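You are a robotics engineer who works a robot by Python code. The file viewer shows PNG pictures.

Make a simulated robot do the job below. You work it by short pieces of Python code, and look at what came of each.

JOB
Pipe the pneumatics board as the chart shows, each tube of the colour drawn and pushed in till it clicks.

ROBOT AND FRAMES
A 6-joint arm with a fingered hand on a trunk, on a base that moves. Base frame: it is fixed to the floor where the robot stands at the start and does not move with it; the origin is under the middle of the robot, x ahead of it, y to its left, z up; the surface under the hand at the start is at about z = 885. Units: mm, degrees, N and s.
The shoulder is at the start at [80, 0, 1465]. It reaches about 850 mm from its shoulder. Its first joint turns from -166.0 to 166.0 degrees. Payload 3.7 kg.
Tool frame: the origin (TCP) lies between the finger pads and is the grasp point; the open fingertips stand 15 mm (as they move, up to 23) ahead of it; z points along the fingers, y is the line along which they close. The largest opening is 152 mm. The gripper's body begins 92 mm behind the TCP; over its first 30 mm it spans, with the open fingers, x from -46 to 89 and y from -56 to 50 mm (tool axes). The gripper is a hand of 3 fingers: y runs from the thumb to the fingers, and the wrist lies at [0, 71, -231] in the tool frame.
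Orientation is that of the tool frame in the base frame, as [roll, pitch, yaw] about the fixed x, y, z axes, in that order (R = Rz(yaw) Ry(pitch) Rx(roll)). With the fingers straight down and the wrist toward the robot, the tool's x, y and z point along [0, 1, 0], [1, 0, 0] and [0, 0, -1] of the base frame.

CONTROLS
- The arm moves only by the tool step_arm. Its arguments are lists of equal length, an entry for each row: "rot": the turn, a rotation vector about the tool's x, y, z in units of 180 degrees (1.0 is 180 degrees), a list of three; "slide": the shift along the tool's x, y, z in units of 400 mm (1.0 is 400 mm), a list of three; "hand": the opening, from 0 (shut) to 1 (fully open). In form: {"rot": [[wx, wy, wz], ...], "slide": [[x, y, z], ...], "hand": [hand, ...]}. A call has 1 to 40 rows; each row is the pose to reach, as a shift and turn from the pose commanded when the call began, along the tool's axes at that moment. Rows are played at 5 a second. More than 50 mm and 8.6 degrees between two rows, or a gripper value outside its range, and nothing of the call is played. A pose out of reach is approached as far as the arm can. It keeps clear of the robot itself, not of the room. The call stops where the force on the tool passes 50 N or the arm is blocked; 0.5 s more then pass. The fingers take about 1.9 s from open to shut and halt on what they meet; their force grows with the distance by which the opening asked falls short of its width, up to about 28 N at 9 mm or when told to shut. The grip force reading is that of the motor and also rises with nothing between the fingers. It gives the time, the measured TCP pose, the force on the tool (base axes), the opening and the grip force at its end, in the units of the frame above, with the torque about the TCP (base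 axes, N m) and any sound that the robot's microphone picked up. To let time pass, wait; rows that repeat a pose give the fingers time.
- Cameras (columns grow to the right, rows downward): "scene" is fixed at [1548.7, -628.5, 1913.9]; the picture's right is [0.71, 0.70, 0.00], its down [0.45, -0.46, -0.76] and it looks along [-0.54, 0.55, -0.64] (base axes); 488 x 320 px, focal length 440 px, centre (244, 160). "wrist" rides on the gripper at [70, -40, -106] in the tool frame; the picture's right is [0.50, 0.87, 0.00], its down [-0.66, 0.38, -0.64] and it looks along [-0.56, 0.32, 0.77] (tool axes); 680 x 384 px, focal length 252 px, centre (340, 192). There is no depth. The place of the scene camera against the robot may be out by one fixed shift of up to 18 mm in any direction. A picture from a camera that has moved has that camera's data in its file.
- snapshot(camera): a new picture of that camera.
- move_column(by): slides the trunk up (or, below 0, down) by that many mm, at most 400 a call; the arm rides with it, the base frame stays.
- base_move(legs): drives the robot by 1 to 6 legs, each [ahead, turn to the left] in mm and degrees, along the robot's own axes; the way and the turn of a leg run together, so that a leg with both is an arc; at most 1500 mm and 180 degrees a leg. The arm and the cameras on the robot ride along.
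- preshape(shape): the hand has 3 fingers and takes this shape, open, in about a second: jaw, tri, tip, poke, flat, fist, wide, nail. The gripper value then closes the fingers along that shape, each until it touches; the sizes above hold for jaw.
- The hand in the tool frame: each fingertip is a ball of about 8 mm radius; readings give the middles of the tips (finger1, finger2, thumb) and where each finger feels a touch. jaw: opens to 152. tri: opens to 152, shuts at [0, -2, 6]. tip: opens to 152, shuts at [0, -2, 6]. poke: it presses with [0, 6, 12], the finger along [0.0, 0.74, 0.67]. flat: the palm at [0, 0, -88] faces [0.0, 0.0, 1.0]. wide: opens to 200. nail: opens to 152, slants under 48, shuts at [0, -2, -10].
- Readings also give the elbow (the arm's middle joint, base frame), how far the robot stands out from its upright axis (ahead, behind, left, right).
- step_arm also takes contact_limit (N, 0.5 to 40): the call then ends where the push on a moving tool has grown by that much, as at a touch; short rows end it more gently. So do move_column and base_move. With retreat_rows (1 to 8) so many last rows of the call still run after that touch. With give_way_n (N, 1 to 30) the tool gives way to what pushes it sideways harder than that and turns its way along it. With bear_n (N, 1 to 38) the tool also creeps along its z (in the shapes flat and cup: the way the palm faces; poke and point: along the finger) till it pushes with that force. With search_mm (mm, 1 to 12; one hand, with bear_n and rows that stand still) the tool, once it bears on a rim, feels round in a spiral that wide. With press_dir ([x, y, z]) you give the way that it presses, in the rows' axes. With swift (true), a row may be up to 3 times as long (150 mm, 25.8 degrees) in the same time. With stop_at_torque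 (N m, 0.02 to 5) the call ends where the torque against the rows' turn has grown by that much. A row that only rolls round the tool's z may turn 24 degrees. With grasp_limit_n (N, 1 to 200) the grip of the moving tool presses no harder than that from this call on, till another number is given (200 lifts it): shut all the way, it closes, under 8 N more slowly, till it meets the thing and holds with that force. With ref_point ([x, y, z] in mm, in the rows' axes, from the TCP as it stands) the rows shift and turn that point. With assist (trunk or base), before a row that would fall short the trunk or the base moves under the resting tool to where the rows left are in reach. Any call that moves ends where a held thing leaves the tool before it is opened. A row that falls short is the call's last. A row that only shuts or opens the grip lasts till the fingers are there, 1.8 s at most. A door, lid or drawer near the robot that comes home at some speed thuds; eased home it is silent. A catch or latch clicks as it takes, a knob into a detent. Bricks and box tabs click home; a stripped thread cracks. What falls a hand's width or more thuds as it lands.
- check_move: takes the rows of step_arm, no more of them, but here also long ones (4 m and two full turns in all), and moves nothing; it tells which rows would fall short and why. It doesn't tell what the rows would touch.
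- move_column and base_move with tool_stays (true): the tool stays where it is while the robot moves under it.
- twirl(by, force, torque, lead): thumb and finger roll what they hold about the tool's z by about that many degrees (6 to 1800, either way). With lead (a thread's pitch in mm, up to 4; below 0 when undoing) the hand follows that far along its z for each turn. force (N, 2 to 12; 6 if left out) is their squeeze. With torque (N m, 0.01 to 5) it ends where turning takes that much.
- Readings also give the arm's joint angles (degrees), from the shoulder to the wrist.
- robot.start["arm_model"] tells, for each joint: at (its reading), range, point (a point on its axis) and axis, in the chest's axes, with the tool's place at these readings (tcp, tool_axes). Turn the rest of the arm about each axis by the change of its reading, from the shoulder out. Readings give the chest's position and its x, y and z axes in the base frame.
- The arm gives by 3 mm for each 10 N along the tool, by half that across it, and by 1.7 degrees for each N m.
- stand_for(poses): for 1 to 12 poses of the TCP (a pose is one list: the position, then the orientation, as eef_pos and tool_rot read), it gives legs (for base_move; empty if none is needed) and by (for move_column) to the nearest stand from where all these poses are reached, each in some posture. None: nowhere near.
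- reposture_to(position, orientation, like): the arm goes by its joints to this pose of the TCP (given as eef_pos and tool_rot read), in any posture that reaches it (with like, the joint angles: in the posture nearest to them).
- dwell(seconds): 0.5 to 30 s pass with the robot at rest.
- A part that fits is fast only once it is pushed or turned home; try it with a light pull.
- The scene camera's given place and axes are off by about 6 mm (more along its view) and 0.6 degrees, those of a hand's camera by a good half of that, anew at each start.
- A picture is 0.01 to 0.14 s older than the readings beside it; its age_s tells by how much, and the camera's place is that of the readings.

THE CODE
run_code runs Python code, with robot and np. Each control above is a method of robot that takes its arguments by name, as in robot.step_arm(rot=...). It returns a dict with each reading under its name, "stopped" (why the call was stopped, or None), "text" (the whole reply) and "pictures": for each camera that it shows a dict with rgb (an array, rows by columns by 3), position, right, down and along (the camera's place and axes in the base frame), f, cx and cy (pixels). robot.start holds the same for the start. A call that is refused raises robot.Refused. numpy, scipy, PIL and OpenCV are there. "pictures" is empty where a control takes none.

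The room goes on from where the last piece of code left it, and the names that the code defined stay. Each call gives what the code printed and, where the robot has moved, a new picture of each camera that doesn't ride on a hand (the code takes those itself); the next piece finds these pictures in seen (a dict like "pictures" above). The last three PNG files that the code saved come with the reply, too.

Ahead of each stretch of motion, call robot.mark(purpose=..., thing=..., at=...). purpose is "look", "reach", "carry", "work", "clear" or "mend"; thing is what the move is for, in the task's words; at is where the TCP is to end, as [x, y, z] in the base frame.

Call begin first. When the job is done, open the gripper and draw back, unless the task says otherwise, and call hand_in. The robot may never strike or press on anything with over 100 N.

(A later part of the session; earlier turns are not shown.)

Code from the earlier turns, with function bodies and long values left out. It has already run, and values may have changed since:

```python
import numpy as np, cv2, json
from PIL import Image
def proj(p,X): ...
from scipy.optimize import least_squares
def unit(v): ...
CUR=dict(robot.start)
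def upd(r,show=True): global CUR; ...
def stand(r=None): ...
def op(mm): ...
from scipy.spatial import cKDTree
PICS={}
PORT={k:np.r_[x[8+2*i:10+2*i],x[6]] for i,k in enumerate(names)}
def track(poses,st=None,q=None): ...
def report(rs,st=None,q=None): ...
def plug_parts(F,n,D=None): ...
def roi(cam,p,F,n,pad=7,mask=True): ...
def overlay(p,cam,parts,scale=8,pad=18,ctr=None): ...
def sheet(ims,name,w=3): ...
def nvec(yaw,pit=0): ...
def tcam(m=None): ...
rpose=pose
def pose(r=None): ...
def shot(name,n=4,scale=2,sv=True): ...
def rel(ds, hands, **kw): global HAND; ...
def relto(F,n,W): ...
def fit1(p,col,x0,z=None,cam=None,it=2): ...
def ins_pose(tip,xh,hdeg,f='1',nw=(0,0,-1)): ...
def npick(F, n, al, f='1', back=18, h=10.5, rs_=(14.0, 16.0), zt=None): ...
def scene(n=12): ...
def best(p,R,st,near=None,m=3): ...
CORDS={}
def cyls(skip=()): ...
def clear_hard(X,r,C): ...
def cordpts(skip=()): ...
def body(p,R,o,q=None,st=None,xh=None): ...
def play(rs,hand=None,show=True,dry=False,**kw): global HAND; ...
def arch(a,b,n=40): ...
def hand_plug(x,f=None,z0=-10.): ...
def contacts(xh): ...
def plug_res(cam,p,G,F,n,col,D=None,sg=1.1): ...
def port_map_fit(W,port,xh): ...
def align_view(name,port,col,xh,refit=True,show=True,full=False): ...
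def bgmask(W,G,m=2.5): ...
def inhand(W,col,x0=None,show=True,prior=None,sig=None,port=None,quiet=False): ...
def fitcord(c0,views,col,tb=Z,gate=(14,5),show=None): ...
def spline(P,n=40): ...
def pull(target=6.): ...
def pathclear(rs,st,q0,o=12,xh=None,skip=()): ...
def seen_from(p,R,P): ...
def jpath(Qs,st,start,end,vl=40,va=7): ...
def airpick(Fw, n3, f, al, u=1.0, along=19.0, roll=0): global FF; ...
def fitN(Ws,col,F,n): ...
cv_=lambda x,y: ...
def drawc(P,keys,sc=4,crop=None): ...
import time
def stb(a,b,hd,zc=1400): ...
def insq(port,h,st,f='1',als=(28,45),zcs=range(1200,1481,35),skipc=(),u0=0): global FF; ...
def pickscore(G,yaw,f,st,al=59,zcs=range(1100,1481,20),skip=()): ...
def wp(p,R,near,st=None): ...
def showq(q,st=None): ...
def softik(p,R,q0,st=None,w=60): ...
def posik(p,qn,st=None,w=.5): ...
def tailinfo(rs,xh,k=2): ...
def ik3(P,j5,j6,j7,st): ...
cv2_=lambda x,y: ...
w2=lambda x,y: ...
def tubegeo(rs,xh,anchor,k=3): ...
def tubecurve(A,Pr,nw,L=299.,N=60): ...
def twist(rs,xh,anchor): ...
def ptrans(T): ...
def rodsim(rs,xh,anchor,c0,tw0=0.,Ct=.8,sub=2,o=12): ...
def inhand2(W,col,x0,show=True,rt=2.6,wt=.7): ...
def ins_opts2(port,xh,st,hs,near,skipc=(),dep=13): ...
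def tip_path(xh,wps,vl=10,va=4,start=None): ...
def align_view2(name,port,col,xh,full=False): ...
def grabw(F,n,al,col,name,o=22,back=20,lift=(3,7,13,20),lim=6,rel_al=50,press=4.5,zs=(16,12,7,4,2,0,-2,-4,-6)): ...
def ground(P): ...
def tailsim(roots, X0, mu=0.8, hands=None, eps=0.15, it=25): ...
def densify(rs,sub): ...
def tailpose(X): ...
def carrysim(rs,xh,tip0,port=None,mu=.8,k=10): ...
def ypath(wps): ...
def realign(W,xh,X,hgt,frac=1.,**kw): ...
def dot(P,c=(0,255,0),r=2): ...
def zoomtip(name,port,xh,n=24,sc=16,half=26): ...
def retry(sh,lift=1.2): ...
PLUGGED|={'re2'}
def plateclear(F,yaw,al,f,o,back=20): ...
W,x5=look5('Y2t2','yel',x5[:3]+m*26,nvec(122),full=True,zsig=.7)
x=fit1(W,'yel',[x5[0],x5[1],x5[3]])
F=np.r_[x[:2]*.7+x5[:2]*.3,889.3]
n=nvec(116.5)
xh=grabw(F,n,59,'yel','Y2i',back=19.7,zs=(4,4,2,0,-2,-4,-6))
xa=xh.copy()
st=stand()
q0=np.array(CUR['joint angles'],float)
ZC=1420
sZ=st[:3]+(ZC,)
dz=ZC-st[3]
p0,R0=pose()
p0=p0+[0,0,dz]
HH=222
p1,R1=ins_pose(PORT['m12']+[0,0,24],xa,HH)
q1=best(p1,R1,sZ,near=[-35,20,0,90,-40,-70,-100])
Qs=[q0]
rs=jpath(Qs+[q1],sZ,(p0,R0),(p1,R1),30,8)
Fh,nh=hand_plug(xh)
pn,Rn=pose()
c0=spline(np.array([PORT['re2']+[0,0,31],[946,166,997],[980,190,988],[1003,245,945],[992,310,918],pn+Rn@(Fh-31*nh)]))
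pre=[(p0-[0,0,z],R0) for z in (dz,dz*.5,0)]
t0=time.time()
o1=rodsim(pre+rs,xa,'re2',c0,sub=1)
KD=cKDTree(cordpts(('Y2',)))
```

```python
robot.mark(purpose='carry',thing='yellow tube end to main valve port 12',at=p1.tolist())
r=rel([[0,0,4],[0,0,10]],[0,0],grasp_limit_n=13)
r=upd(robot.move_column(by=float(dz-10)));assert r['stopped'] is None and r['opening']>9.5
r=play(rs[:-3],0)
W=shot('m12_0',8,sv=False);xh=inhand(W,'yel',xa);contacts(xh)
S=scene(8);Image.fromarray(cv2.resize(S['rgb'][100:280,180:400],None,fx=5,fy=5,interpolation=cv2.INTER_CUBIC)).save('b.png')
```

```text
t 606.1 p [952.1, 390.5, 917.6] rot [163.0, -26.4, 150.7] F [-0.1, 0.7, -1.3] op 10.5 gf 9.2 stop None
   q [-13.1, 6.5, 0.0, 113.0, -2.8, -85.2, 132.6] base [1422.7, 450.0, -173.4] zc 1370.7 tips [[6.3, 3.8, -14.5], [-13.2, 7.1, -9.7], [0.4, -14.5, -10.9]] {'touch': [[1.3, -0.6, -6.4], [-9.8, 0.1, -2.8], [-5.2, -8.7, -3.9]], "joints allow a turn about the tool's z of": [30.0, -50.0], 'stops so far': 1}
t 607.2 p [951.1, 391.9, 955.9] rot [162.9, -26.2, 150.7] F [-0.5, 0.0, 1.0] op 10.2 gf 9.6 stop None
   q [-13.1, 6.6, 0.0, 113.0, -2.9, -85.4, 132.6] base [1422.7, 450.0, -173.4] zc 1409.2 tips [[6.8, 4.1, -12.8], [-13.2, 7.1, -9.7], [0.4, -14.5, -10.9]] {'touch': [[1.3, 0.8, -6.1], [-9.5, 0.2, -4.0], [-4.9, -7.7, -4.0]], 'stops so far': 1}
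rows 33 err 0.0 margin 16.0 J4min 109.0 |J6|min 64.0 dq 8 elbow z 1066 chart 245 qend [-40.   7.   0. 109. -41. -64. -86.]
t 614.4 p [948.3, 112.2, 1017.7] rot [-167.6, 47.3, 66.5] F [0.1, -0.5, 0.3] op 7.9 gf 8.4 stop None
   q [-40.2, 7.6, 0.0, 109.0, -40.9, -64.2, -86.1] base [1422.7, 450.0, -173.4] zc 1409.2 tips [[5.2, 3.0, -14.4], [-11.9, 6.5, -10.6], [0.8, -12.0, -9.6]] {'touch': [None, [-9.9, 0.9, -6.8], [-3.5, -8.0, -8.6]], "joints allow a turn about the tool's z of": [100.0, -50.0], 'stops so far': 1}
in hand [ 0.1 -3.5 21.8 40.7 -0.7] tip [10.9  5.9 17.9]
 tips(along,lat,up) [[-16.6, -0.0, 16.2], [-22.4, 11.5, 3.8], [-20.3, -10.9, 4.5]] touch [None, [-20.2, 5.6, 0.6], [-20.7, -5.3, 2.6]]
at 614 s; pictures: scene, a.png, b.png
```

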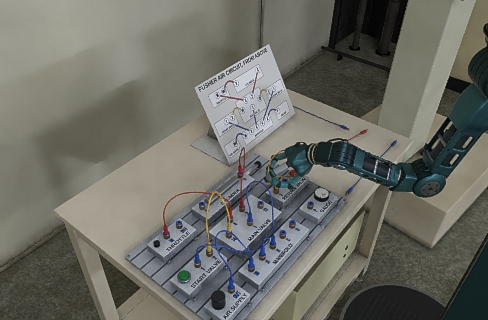

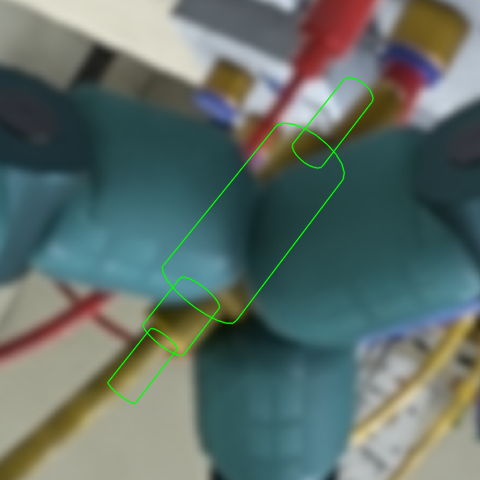

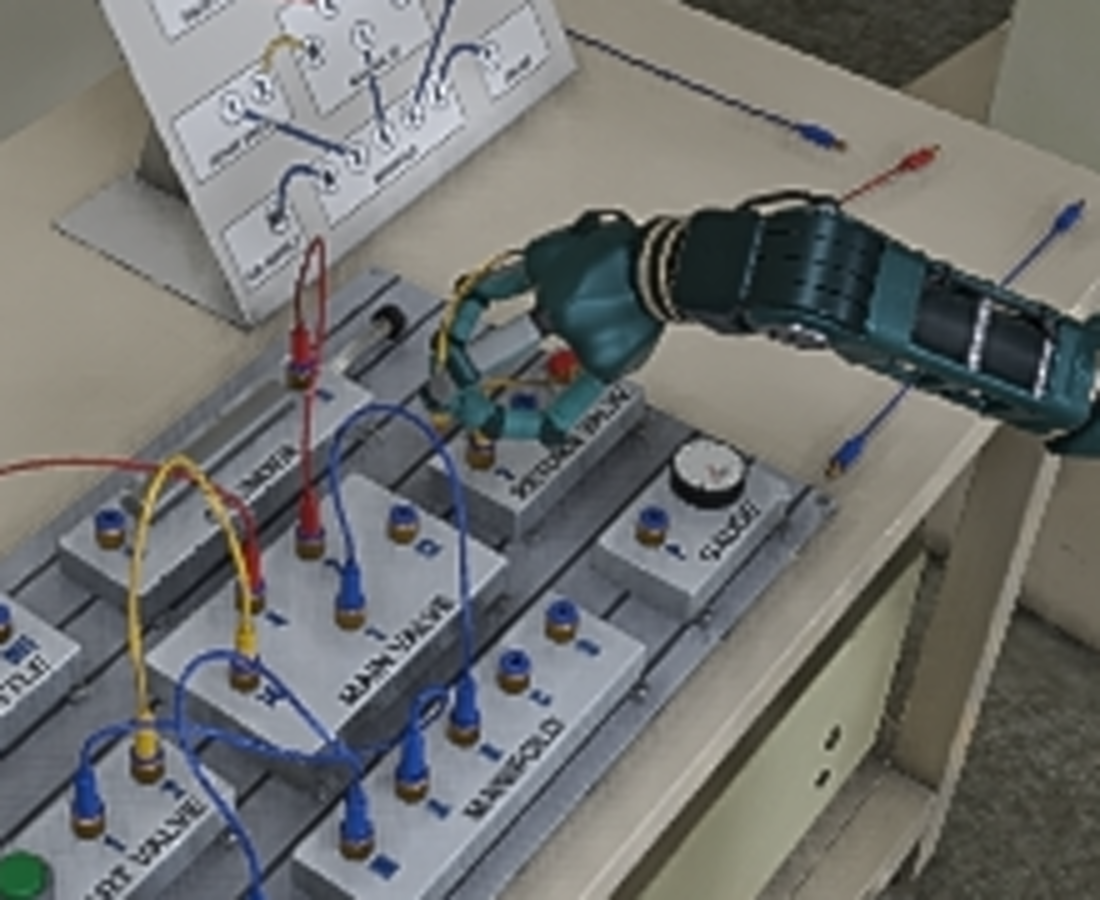

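```python
W=shot('m12_0',24,sv=False);S=scene(32)
print(W['r'].get('touch'),W['r']['fingertips'])
Image.fromarray(np.hstack([np.clip(cv2.resize(W['rgb'][120:240,290:410],None,fx=6,fy=6,interpolation=cv2.INTER_CUBIC)*1.3,0,255).astype(np.uint8),cv2.resize(S['rgb'][145:205,250:310],None,fx=12,fy=12,interpolation=cv2.INTER_CUBIC)])).save('a.png')
Image.fromarray(cv2.resize(W['rgb'],None,fx=2,fy=2,interpolation=cv2.INTER_CUBIC)).save('b.png')
```

```text
[None, [-9.9, 0.9, -6.8], [-3.5, -8.0, -8.6]] [[5.2, 3.0, -14.4], [-11.9, 6.5, -10.6], [0.8, -12.0, -9.6]]
at 614 s; pictures: a.png, b.png
```

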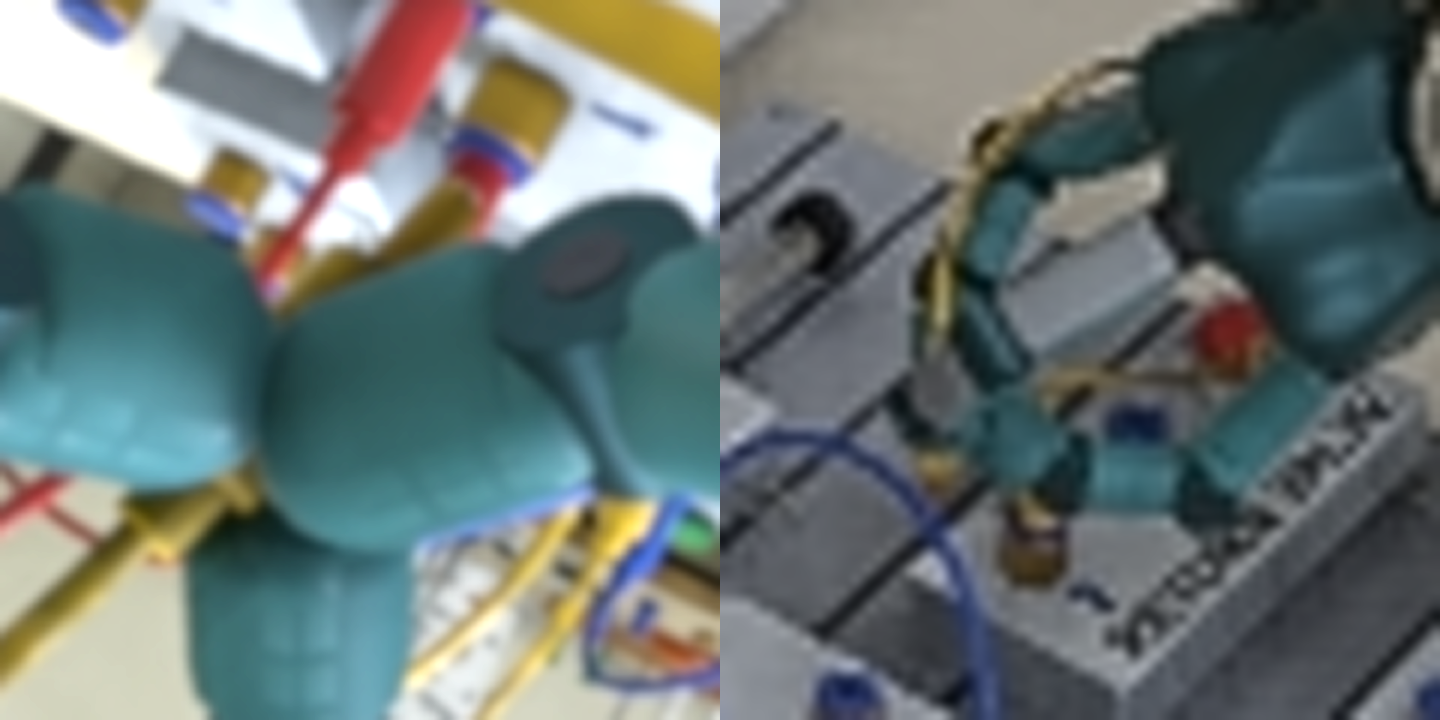

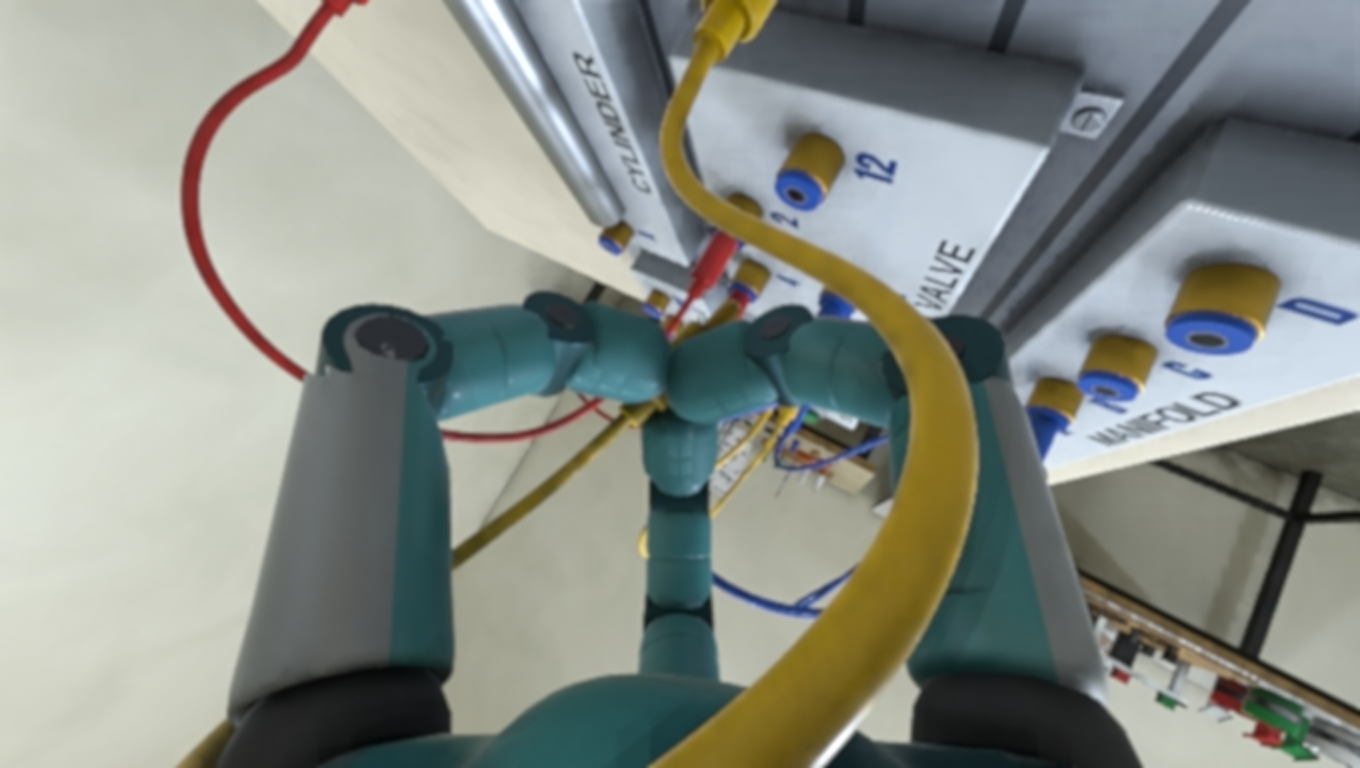

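```python
cam=tcam();cv6=lambda x,y:(290+(x+.5)/6-.5,120+(y+.5)/6-.5)
# hand-picked points: centre of the tip's end, centre of the boot's end, a point on the tube 15 mm behind it
obs=[(12.,cv6(455,197)),(-31.,cv6(140,528)),(-23.8,cv6(212,470))]
TC=[np.array(t) for t in W['r']['touch'] if t is not None];T=np.array(W['r']['fingertips'])
def rs_(x):
    Fh,nh=hand_plug(x);o=[(proj(cam,Fh+nh*s)-np.array(uv))/sg for (s,uv),sg in zip(obs,(.7,.7,2.))]
    o.append([(np.linalg.norm(np.cross(t-Fh,nh))-5.55)/.8 for t in TC]);o.append([x[0]/2,x[4]/15]);return np.concatenate(o)
for x0 in ([0,-4,22,45,5],[0,-6,22,45,12],[1,-3,22,35,12]):
    so=least_squares(rs_,x0);x=so.x;print(x.round(1),so.cost.round(1));contacts(x)
def rs2(x,G,sg):
    Fh,nh=hand_plug(x);return np.r_[plug_res(cam,W,G,Fh,nh,'yel',sg=sg)/.4,rs_(x)]
G=roi(cam,W,*hand_plug(x),4);G=G[bgmask(W,G)];x2=least_squares(rs2,x,x_scale=[1,1,1,3,3],args=(G,1.55)).x;print(x2.round(1));contacts(x2)
sheet([overlay(W,cam,plug_parts(*hand_plug(x))),overlay(W,cam,plug_parts(*hand_plug(x2)))],'a.png')
Fh,nh=hand_plug(x2);Image.fromarray(overlay(S,S,plug_parts(W['tp']+W['tR']@Fh,W['tR']@nh))).save('b.png')
```

```text
[-0.1 -3.7 22.3 47.5  0.9] 0.8
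 tips(along,lat,up) [[-15.7, 0.0, 15.7], [-22.6, 11.7, 4.1], [-21.0, -10.7, 4.5]] touch [None, [-20.9, 5.8, 0.6], [-21.5, -5.1, 2.6]]
[-0.1 -3.7 22.3 47.5  0.9] 0.8
 tips(along,lat,up) [[-15.7, 0.0, 15.7], [-22.6, 11.7, 4.1], [-21.0, -10.7, 4.5]] touch [None, [-20.9, 5.8, 0.6], [-21.5, -5.1, 2.6]]
[-0.1 -3.7 22.3 47.5  0.9] 0.8
 tips(along,lat,up) [[-15.7, 0.0, 15.7], [-22.6, 11.7, 4.1], [-21.0, -10.7, 4.5]] touch [None, [-20.9, 5.8, 0.6], [-21.5, -5.1, 2.6]]
[ 0.2 -2.9 21.9 46.7  0.3]
 tips(along,lat,up) [[-15.4, -0.2, 15.0], [-22.3, 11.4, 3.3], [-20.4, -11.0, 3.7]] touch [None, [-20.5, 5.5, -0.2], [-21.0, -5.4, 1.8]]
at 614 s; pictures: a.png, b.png
```

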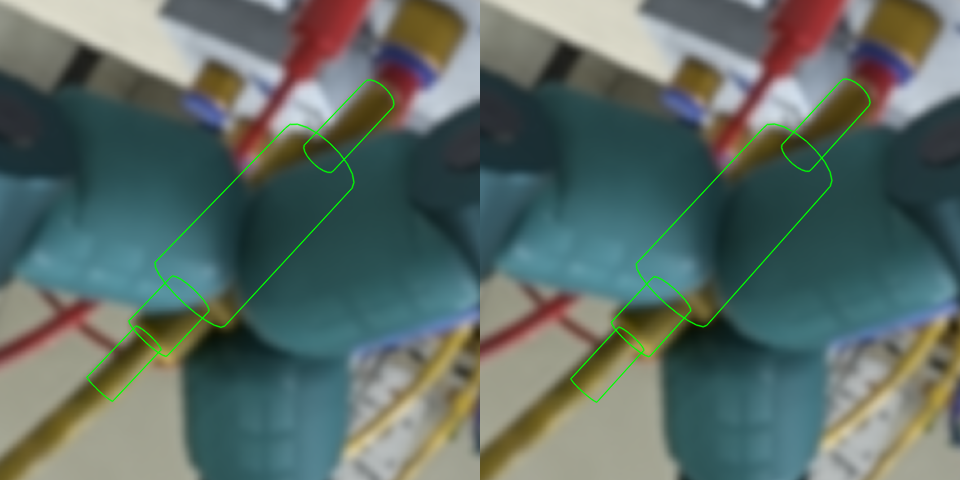

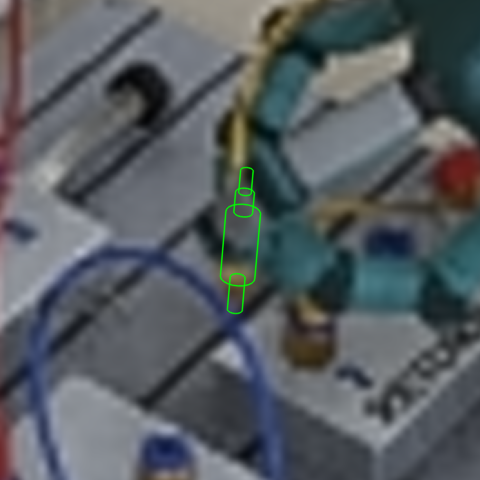

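```python
xh=np.array([0,-1.6,22,44,0.])
p1,R1=ins_pose(PORT['m12']+[0,0,22],xh,HH)
rs=tip_path(xh,[(p1,R1)],10,4);pathclear(rs,stand(),CUR['joint angles'],8,xh,skip=('Y2',))
r=play(rs,0,grasp_limit_n=18)
W,xh,X,d=align_view('m12_a','m12','yel',xh,full=True)
```

```text
hard [50, 43, 35, 28, 23, 21]
 cord [28, 19, 14, 14, 17, 17]
 J4 98.0 109.0 J6 -63.0 -59.0 J7 -87.0 -86.0 err 0.0 rows 6
rows 6 err 0.0 margin 38.0 J4min 98.0 |J6|min 59.0 dq 3 elbow z 1075 chart 253 qend [-46.  10.   0.  98. -53. -59. -87.]
t 616.0 p [944.6, 83.4, 986.2] rot [-154.2, 36.8, 80.8] F [-0.1, -0.1, 0.0] op 6.3 gf 12.9 stop None
   q [-45.7, 11.1, 0.0, 97.0, -52.9, -58.7, -87.3] base [1422.7, 450.0, -173.4] zc 1409.2 tips [[4.0, 1.5, -15.1], [-12.1, 7.3, -8.6], [0.8, -12.0, -9.6]] {'touch': [None, [-9.7, 0.5, -5.4], [-3.0, -8.4, -7.4]], "joints allow a turn about the tool's z of": [290.0, -50.0], 'stops so far': 1}
in hand [ 0.1 -4.8 26.1 48.2 -0.1] tip [15.7  9.1 19. ]
 tips(along,lat,up) [[-21.1, -0.8, 16.1], [-25.0, 12.3, 3.9], [-24.5, -10.8, 5.7]] touch [None, [-23.9, 5.2, 0.6], [-24.2, -5.8, 3.0]]
 port [946.2  82.2 942.7] 0.11 map [947.   83.  942.6] tip-port [-1.7  0.5 17. ] n [ 0.054  0.053 -0.997] eef-cam [0.1 0.7 0.1]
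at 616 s; pictures: scene, a.png
```

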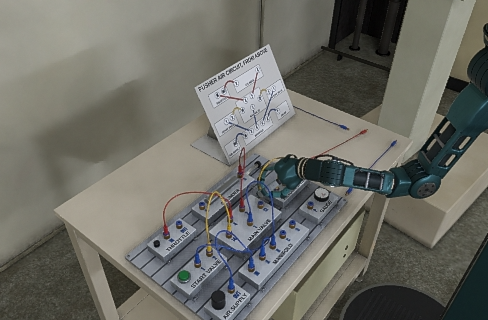

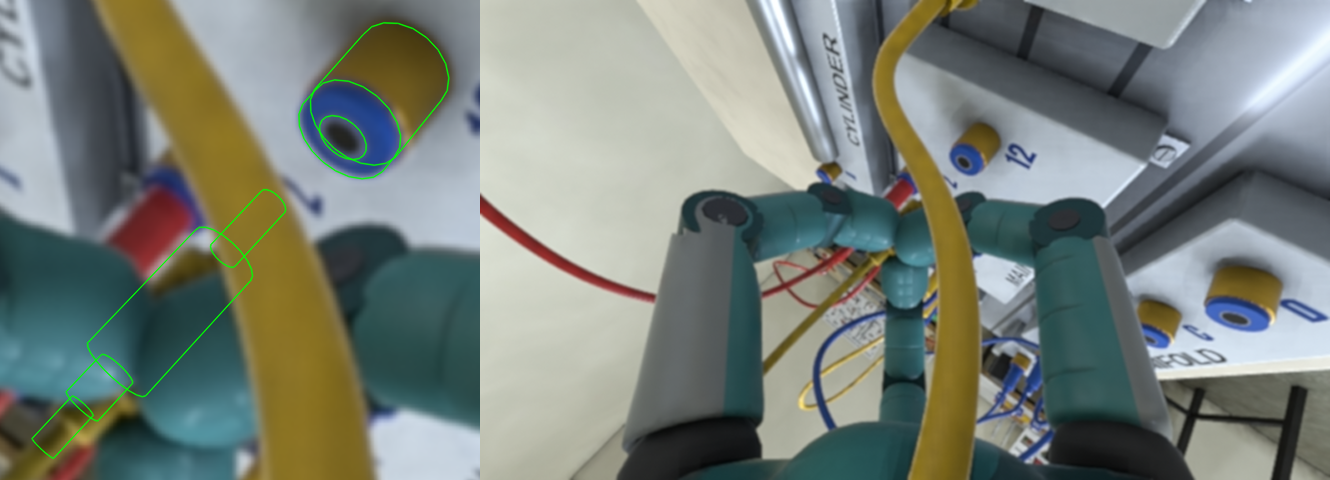

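```python
W=shot('m12_a',24,sv=False);S=scene(32)
print(W['r'].get('touch'),W['r']['fingertips'])
def zoomw(W,xs=(),u0=280,v0=130,w=110,sc=8,g=1.3):
    raw=np.clip(cv2.resize(W['rgb'][v0:v0+w,u0:u0+w].astype(np.float32),None,fx=sc,fy=sc,interpolation=cv2.INTER_CUBIC)*g,0,255).astype(np.uint8).copy();cam=tcam()
    for x,c in zip(xs,((0,255,0),(255,0,0),(0,255,255))):
        Fh,nh=hand_plug(np.array(x,float));sd=unit(np.cross(nh,Fh-cam['position']))
        for s in np.arange(-50,12.1,2):
            r_=2.4 if s>0 else 5.55 if s>=-24 else 3 if s>=-31 else 2
            for k in (-1,1):
                a,b=proj(cam,Fh+nh*s+sd*r_*k);cv2.circle(raw,(int((a-u0+.5)*sc),int((b-v0+.5)*sc)),2,c,-1)
    return raw
Image.fromarray(np.hstack([zoomw(W,[[0,-2,22,46,0]]),zoomw(PICS['m12_0'],[[0,-2,22,46,0]])])).save('a.png')
Image.fromarray(cv2.resize(S['rgb'][160:220,235:295],None,fx=12,fy=12,interpolation=cv2.INTER_CUBIC)).save('b.png')
```

```text
[None, [-9.7, 0.5, -5.4], [-3.0, -8.4, -7.4]] [[4.0, 1.5, -15.1], [-12.1, 7.3, -8.6], [0.8, -12.0, -9.6]]
at 616 s; pictures: a.png, b.png
```

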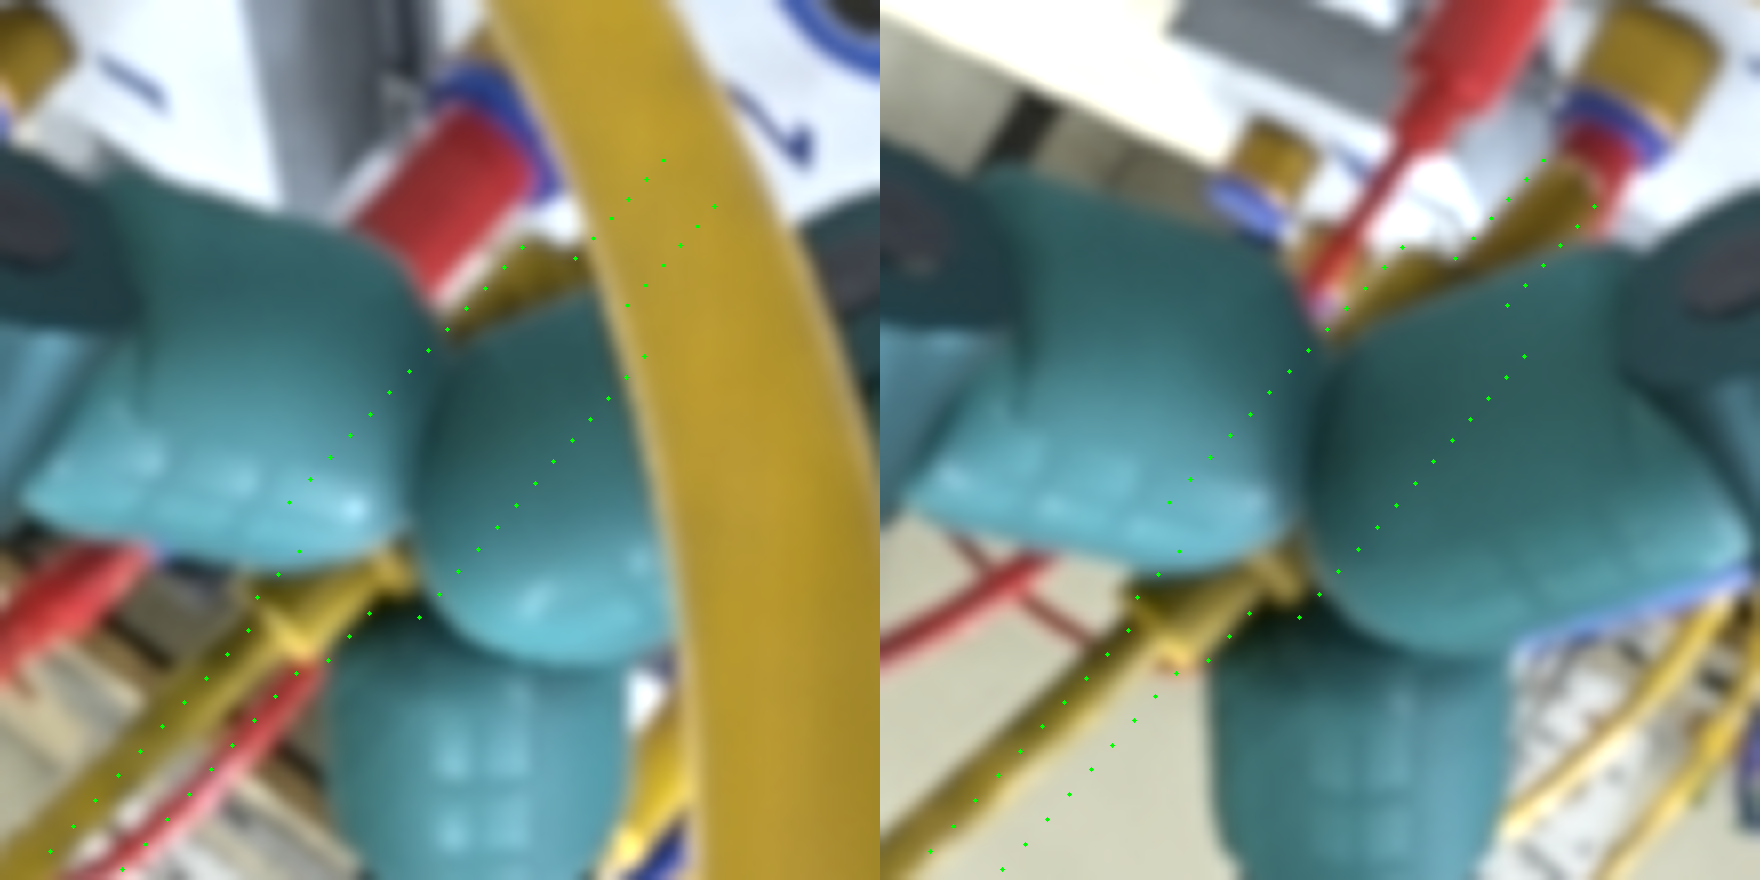

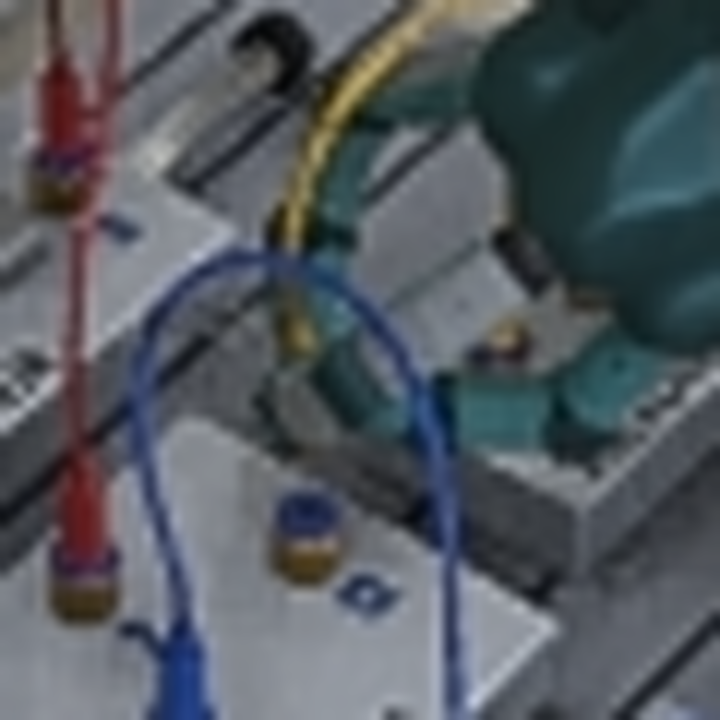

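```python
cam=tcam();z8=lambda x,y:(280+(x+.5)/8-.5,130+(y+.5)/8-.5)
def manfit(W,pts,x0,ys=2.):
    TC=[np.array(t) for t in W['r']['touch'] if t is not None][-2:];mid=np.mean(TC,0)
    def rs_(x):
        Fh,nh=hand_plug(x);sd=unit(np.cross(nh,Fh-cam['position']));o=[(proj(cam,Fh+nh*s+sd*l)-np.array(uv))/sg for s,l,uv,sg in pts]
        v=mid-Fh;o.append((v-nh*(v@nh))/1.);o.append([x[0]/.4,x[4]/ys]);return np.concatenate(o)
    so=least_squares(rs_,x0);print(so.x.round(1),round(so.cost,1));return so.x
Fh,nh=hand_plug(xh);sd=unit(np.cross(nh,Fh-cam['position']));sg_=1 if proj(cam,Fh+sd*5)[0]>proj(cam,Fh)[0] else -1
xm=manfit(W,[(-31,0,z8(272,622),.7),(0,-5.2*sg_,z8(522,238),1.),(-23.8,5.2*sg_,z8(415,580),1.2)],[0,-2,22,46,0]);contacts(xm)
x0m=manfit(PICS['m12_0'],[(-31,0,z8(272,632),.7),(0,-5.2*sg_,z8(540,255),1.),(-23.8,5.2*sg_,z8(430,590),1.2),(12,0,z8(700,185),1)],[0,-2,22,46,0])
xh=xm;X,uv,rr=port_map_fit(W,'m12',xh);Fh,nh=hand_plug(xh);print(X,W['tp']+W['tR']@(Fh+nh*12)-X,W['tR']@nh)
```

```text
[-0.2 -3.6 22.9 47.  -0.1] 1.7
 tips(along,lat,up) [[-18.1, -0.5, 15.0], [-21.8, 12.6, 2.7], [-21.3, -10.6, 4.5]] touch [None, [-20.6, 5.5, -0.5], [-20.9, -5.6, 1.9]]
[-0.  -2.5 22.3 48.1  0.9] 4.2
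[946.1753274   82.17337587 942.72772445] [-1.69777138  0.8453901  20.36700671] [ 0.03943322  0.03987031 -0.99841465]
at 616 s; pictures: none, as the robot has not moved
```

```python
realign(W,xh,X,7,.7)
W=shot('m12_b',24,sv=False);print(W['r'].get('touch'),W['r']['fingertips'])
Image.fromarray(zoomw(W,[xh],u0=285,v0=110,w=115)).save('a.png')
```

```text
rows 3 err 0.0 margin 50.0 J4min 95.0 |J6|min 55.0 dq 3 elbow z 1078 chart 247 qend [-46.   9.   0.  95. -57. -55. -81.]
t 616.9 p [947.4, 82.4, 973.1] rot [-152.7, 38.6, 81.6] F [0.4, 0.2, -0.2] op 6.3 gf 13.2 stop None
   q [-46.2, 9.5, 0.0, 94.8, -56.6, -55.6, -81.2] base [1422.7, 450.0, -173.4] zc 1409.2 tips [[4.0, 1.5, -15.1], [-12.1, 7.3, -8.6], [0.8, -12.0, -9.6]] {'touch': [None, [-10.3, 1.1, -6.4], [-2.9, -8.1, -7.2]], "joints allow a turn about the tool's z of": [280.0, -50.0], 'stops so far': 1}
[None, [-10.3, 1.1, -6.4], [-2.9, -8.1, -7.2]] [[4.0, 1.5, -15.1], [-12.1, 7.3, -8.6], [0.8, -12.0, -9.6]]
at 617 s; pictures: scene, a.png
```

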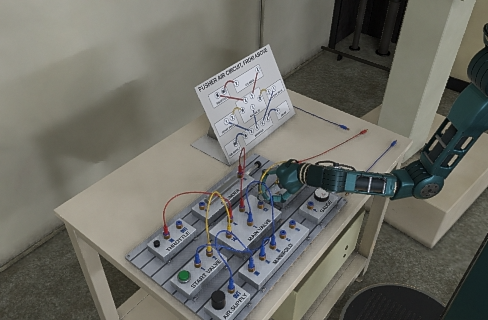

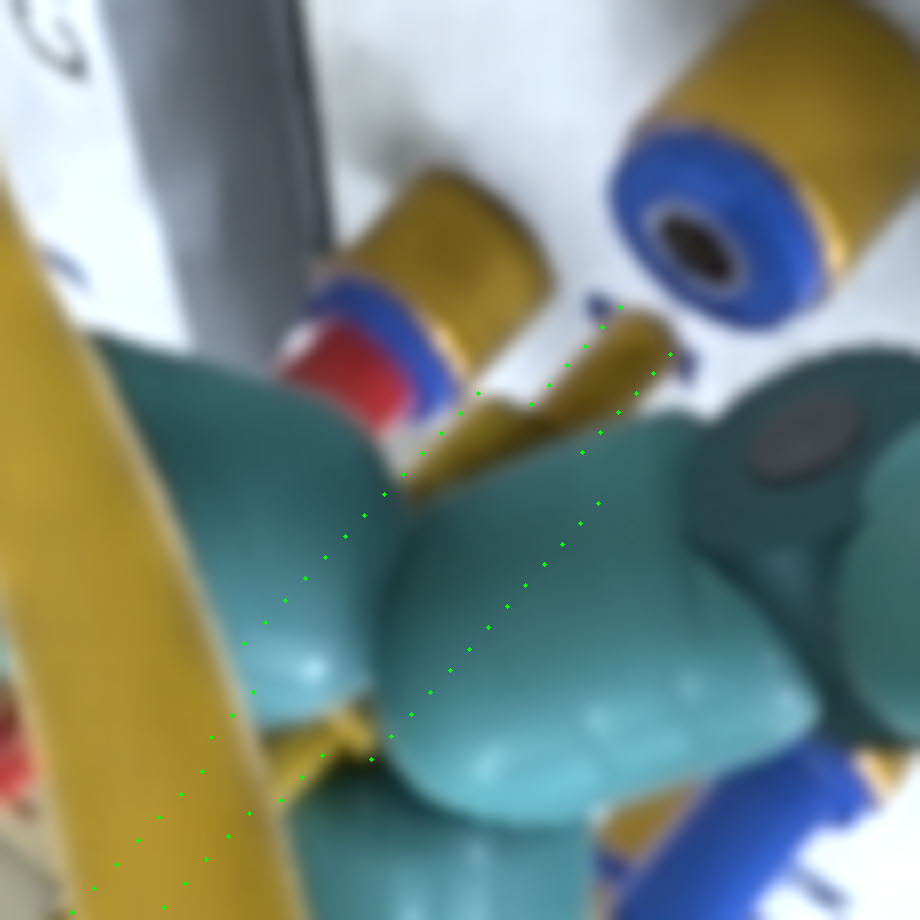

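```python
z8b=lambda x,y:(285+(x+.5)/8-.5,110+(y+.5)/8-.5)
xh=manfit(W,[(12,0,z8b(648,334),.4),(0,-5.2*sg_,z8b(487,398),1.),(-23.8,5.2*sg_,z8b(375,742),1.2)],xh,ys=1.);contacts(xh)
X,uv,rr=port_map_fit(W,'m12',xh);Fh,nh=hand_plug(xh);d=W['tp']+W['tR']@(Fh+nh*12)-X;print(X,d,W['tR']@nh)
robot.mark(purpose='work',thing='tube end into main valve port 12',at=(pose()[0]-[0,0,19]).tolist())
z0=pose()[0][2];zs=np.arange(2.5,d[2]+11,2.);r=rel([[-d[0],-d[1],-z] for z in zs],[0]*len(zs),contact_limit=4)
print('depth',z0-pose()[0][2]-d[2],z0-rpose(CUR)[0][2]-d[2])
W=shot('m12_c',24,sv=False);Image.fromarray(zoomw(W,[xh],u0=285,v0=110,w=115)).save('a.png')
```

```text
[-0.  -3.2 23.3 45.8  0.5] 1.0
 tips(along,lat,up) [[-18.8, -0.7, 14.7], [-22.1, 12.4, 2.3], [-21.9, -10.8, 4.1]] touch [None, [-21.7, 6.1, -0.3], [-21.1, -5.6, 1.5]]
[947.49580052  82.318317   942.60479961] [ 0.66772287 -1.25145054  6.81985322] [ 0.00277365 -0.01038333 -0.99993094]
t 619.0 p [944.9, 83.6, 961.0] rot [-152.6, 38.7, 81.5] F [0.6, 0.0, -2.6] op 5.7 gf 17.8 stop stopped in row 8: the force on the tool changed by as much as was asked; the commanded pose now lies on the row's line, as far along as the tool got
   q [-46.0, 9.2, 0.0, 92.4, -58.2, -54.0, -78.4] base [1422.7, 450.0, -173.4] zc 1409.1 tips [[3.0, 2.0, -15.3], [-10.7, 6.9, -8.6], [0.8, -12.0, -9.6]] {'touch': [None, [-9.8, 0.0, -3.8], [-2.9, -8.3, -5.6]], "joints allow a turn about the tool's z of": [280.0, -50.0], 'stops so far': 1, 'stopped in row 8': "the force on the tool changed by as much as was asked; the commanded pose now lies on the row's line, as far along as the tool got"}
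depth 6.264993139794683 4.885199098519479
at 619 s; pictures: scene, a.png
```

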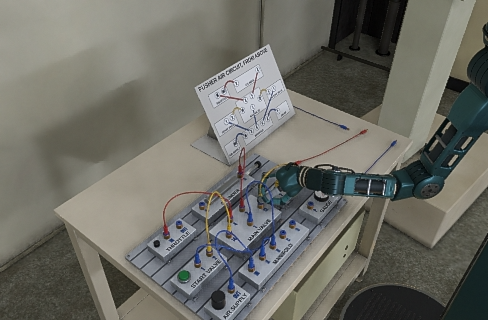

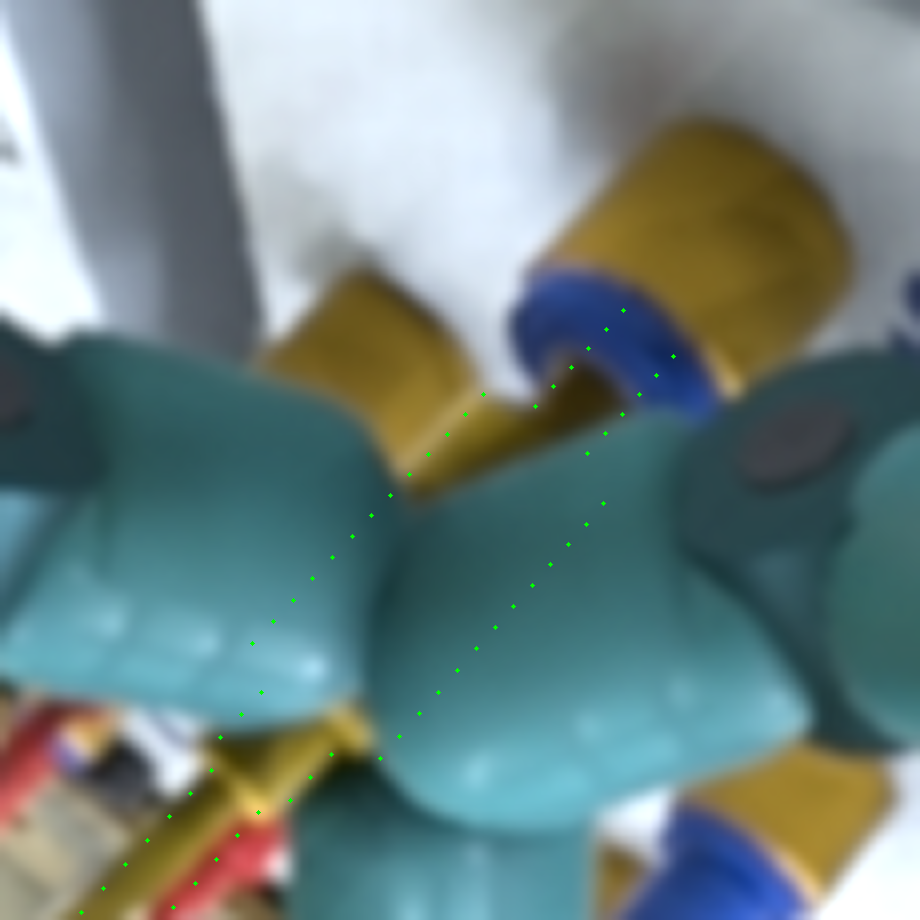

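```python
z0=pose()[0][2];zs=[2,4,6,8,10,12,14,15.5];r=rel([[0,0,-z] for z in zs],[0]*len(zs),contact_limit=22,grasp_limit_n=20)
print('further',z0-rpose(CUR)[0][2],r.get('heard'))
W=shot('m12_d',12,sv=False);Image.fromarray(zoomw(W,[xh],u0=285,v0=110,w=115)).save('a.png')
if 'snap' in str(r.get('heard')): print(pull(5.))
```

```text
t 621.0 p [946.4, 83.7, 956.7] rot [-151.8, 39.5, 81.9] F [0.3, 1.1, 13.2] op 6.3 gf 20.2 stop None
   q [-46.0, 9.2, 0.0, 90.5, -60.1, -52.4, -75.3] base [1422.7, 450.0, -173.4] zc 1407.9 tips [[3.3, 1.0, -16.9], [-10.4, 6.9, -10.1], [0.8, -12.0, -9.6]] {'touch': [[-2.1, -4.1, -9.9], [-9.9, 0.5, -5.2], [-2.6, -8.0, -6.5]], "joints allow a turn about the tool's z of": [290.0, -50.0], 'stops so far': 1}
further 2.9202059587247504 None
at 621 s; pictures: scene, a.png
```

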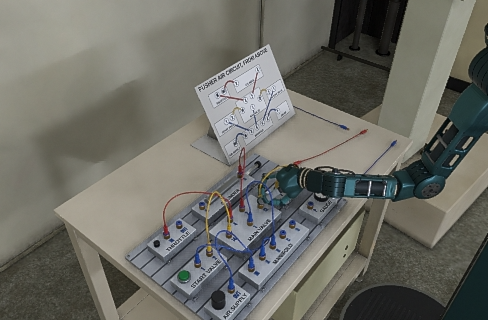

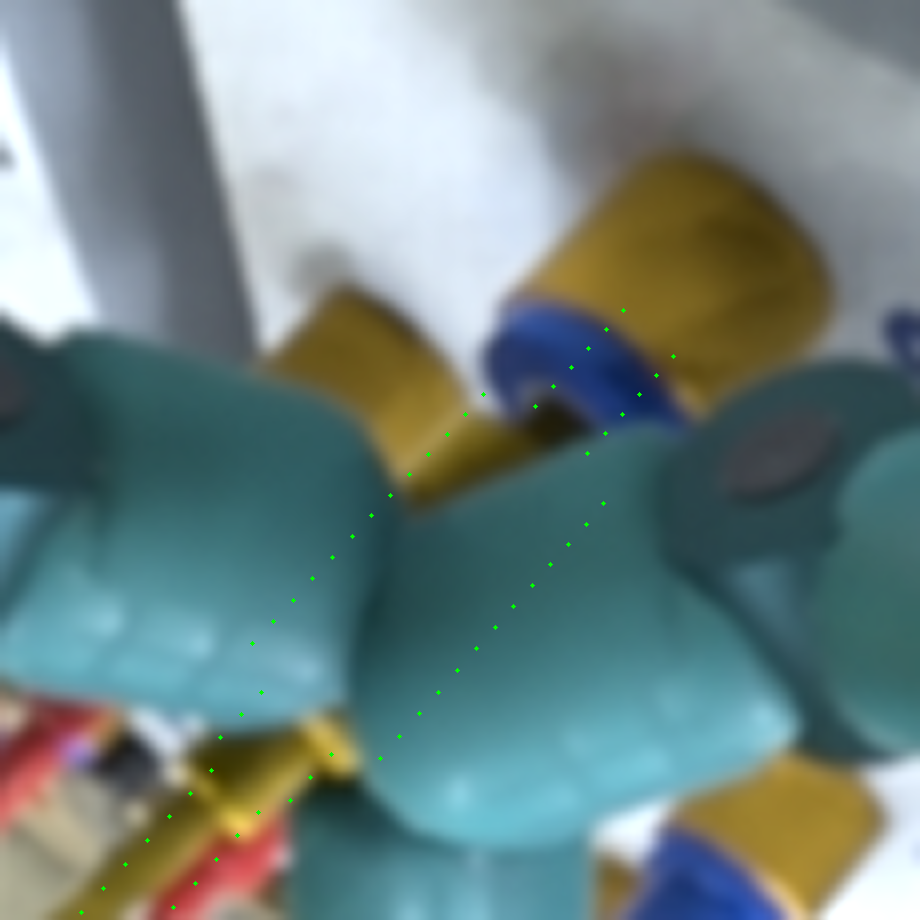

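```python
zs=[2,4,6,7];r=rel([[0,0,-z] for z in zs],[0]*len(zs),contact_limit=10)
print('further',z0-rpose(CUR)[0][2],r.get('heard'))
W=shot('m12_e',12,sv=False);Image.fromarray(zoomw(W,[xh],u0=285,v0=110,w=115)).save('a.png')
if 'snap' in str(r.get('heard')): print(pull(5.))
```

```text
t 622.3 p [947.0, 83.2, 951.1] rot [-151.6, 39.6, 82.2] F [0.6, 2.2, 12.5] op 6.3 gf 20.2 stop None
   q [-46.1, 9.0, 0.0, 89.4, -61.1, -51.8, -73.8] base [1422.7, 450.0, -173.4] zc 1407.8 tips [[1.2, 1.1, -16.4], [-10.4, 6.9, -10.1], [0.8, -12.0, -9.6]] {'touch': [[-3.1, -4.3, -9.5], [-8.4, 0.8, -5.3], [-2.8, -8.2, -6.7]], "joints allow a turn about the tool's z of": [290.0, -50.0], 'heard': 'snap', 'stops so far': 1}
further 8.520205958724773 snap
t 623.4 p [947.1, 83.5, 951.3] rot [-152.1, 39.0, 81.9] F [1.6, 0.6, 4.0] op 6.3 gf 19.8 stop None
   q [-46.0, 9.0, 0.0, 90.1, -60.0, -52.4, -75.3] base [1422.7, 450.0, -173.4] zc 1407.3 tips [[1.2, 1.1, -16.4], [-10.4, 6.9, -10.1], [0.8, -12.0, -9.6]] {'touch': [[-2.7, -3.7, -9.6], [-8.7, 0.9, -4.5], [-2.6, -8.1, -6.9]], "joints allow a turn about the tool's z of": [290.0, -50.0], 'stops so far': 1}
t 624.7 p [946.7, 83.8, 952.7] rot [-152.6, 38.5, 81.6] F [1.8, 1.1, -8.3] op 4.9 gf 20.0 stop None
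   q [-45.9, 9.0, 0.0, 91.0, -59.1, -53.0, -76.8] base [1422.7, 450.0, -173.4] zc 1408.9 tips [[2.3, 1.0, -14.5], [-11.0, 6.5, -9.1], [-0.1, -12.5, -8.9]] {'mean force': [2.5, 0.16, -7.74], 'touch': [None, [-9.8, 1.6, -2.9], [-3.4, -7.8, -5.8]], "joints allow a turn about the tool's z of": [280.0, -50.0], 'stops so far': 1}
  pull holds 7.74 N
True
at 625 s; pictures: scene, a.png
```

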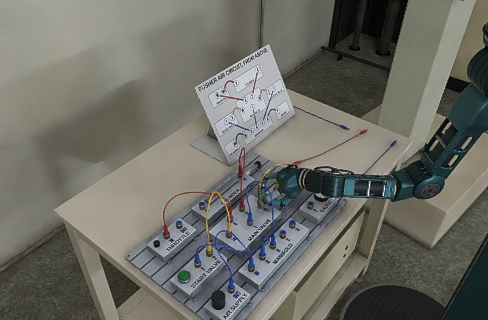

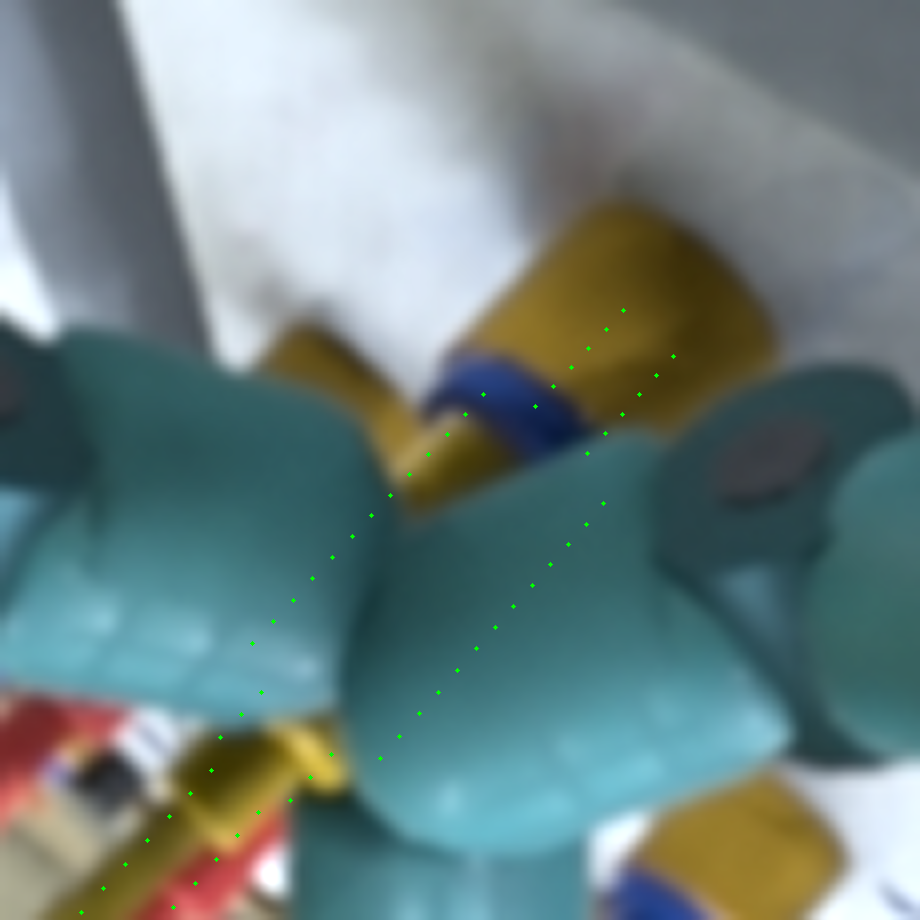

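```python
PLUGGED|={'m12'};CORDS['Y2']=arch('re2','m12')
ds=[(0,0,-2.5),(0,0,-1),(6,3,2),(17,7,6),(34,12,11),(54,20,17),(76,34,25),(96,54,36)]
p0,R0=pose();rs=[(p0+d_,R0) for d_ in np.array(ds,float)];PLUGGED-={'m12'};q0=np.array(CUR['joint angles'],float)
Q,E=track(rs);C=cyls(skip=('m12',))
for (p,R),q in zip(rs,Q):
    X,r_=body(p,R,24,q,stand());c=clear_hard(X,r_,C);dm=np.hypot(*(X[:27,:2]-PORT['m12'][:2]).T)-r_[:27]-5.6;dm=dm[X[:27,2]<975]
    print(round(c.min()),c.argmin(),'plug',dm.min().round(1) if len(dm) else None,{k:round((cKDTree(CORDS[k]).query(X)[0]-r_).min()) for k in ('B3','Y2','R2')})
report(rs);PLUGGED|={'m12'}
```

```text
-3 11 plug 3.0 {'B3': 36, 'Y2': 12, 'R2': 49}
-1 11 plug 3.0 {'B3': 36, 'Y2': 11, 'R2': 49}
2 11 plug 5.7 {'B3': 40, 'Y2': 12, 'R2': 56}
7 11 plug 9.8 {'B3': 45, 'Y2': 12, 'R2': 67}
13 11 plug 44.3 {'B3': 42, 'Y2': 15, 'R2': 84}
19 14 plug 65.7 {'B3': 45, 'Y2': 26, 'R2': 105}
21 13 plug 91.7 {'B3': 61, 'Y2': 47, 'R2': 129}
25 11 plug 128.1 {'B3': 85, 'Y2': 69, 'R2': 157}
rows 8 err 0.0 margin 30.0 J4min 91.0 |J6|min 53.0 dq 7 elbow z 1066 chart 237 qend [-55.  -7.   0. 117. -59. -66. -81.]
at 625 s; pictures: none, as the robot has not moved
```

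```python
ds[0]=(0,0,-1.5);ds[1]=(0,0,0)
robot.mark(purpose='clear',thing='yellow tube',at=(p0+ds[-1]).tolist())
r=rel(ds,[op(17)]+[op(25)]*4+[op(22)]*3)
W=shot('m12_f',8,sv=False);S=scene(16)
try: CORDS['Y2']=fitcord(CORDS['Y2'],[W,S],'yel')
except Exception as e: print(e)
print(CORDS['Y2'][::5].round().tolist())
Image.fromarray(drawc(W,['B3','Y2'],2)).save('a.png');Image.fromarray(drawc(S,['Y2'],5,(170,110,400,270))).save('b.png')
```

```text
t 626.9 p [1042.6, 137.1, 992.7] rot [-152.5, 38.7, 81.7] F [-0.3, 0.5, 0.1] op 22.0 gf 0.1 stop None
   q [-55.5, -6.3, 0.0, 117.3, -59.0, -66.6, -82.0] base [1423.0, 450.0, -173.4] zc 1409.0 tips [[16.7, 10.2, -9.7], [-17.4, 10.1, -10.0], [0.7, -19.1, -10.6]] {"joints allow a turn about the tool's z of": [80.0, -50.0], 'stops so far': 1}
[[939.0, 166.0, 974.0], [957.0, 167.0, 1006.0], [984.0, 169.0, 1031.0], [998.0, 168.0, 1059.0], [994.0, 161.0, 1082.0], [977.0, 144.0, 1088.0], [959.0, 119.0, 1066.0], [949.0, 93.0, 1017.0]]
at 627 s; pictures: scene, a.png, b.png
```

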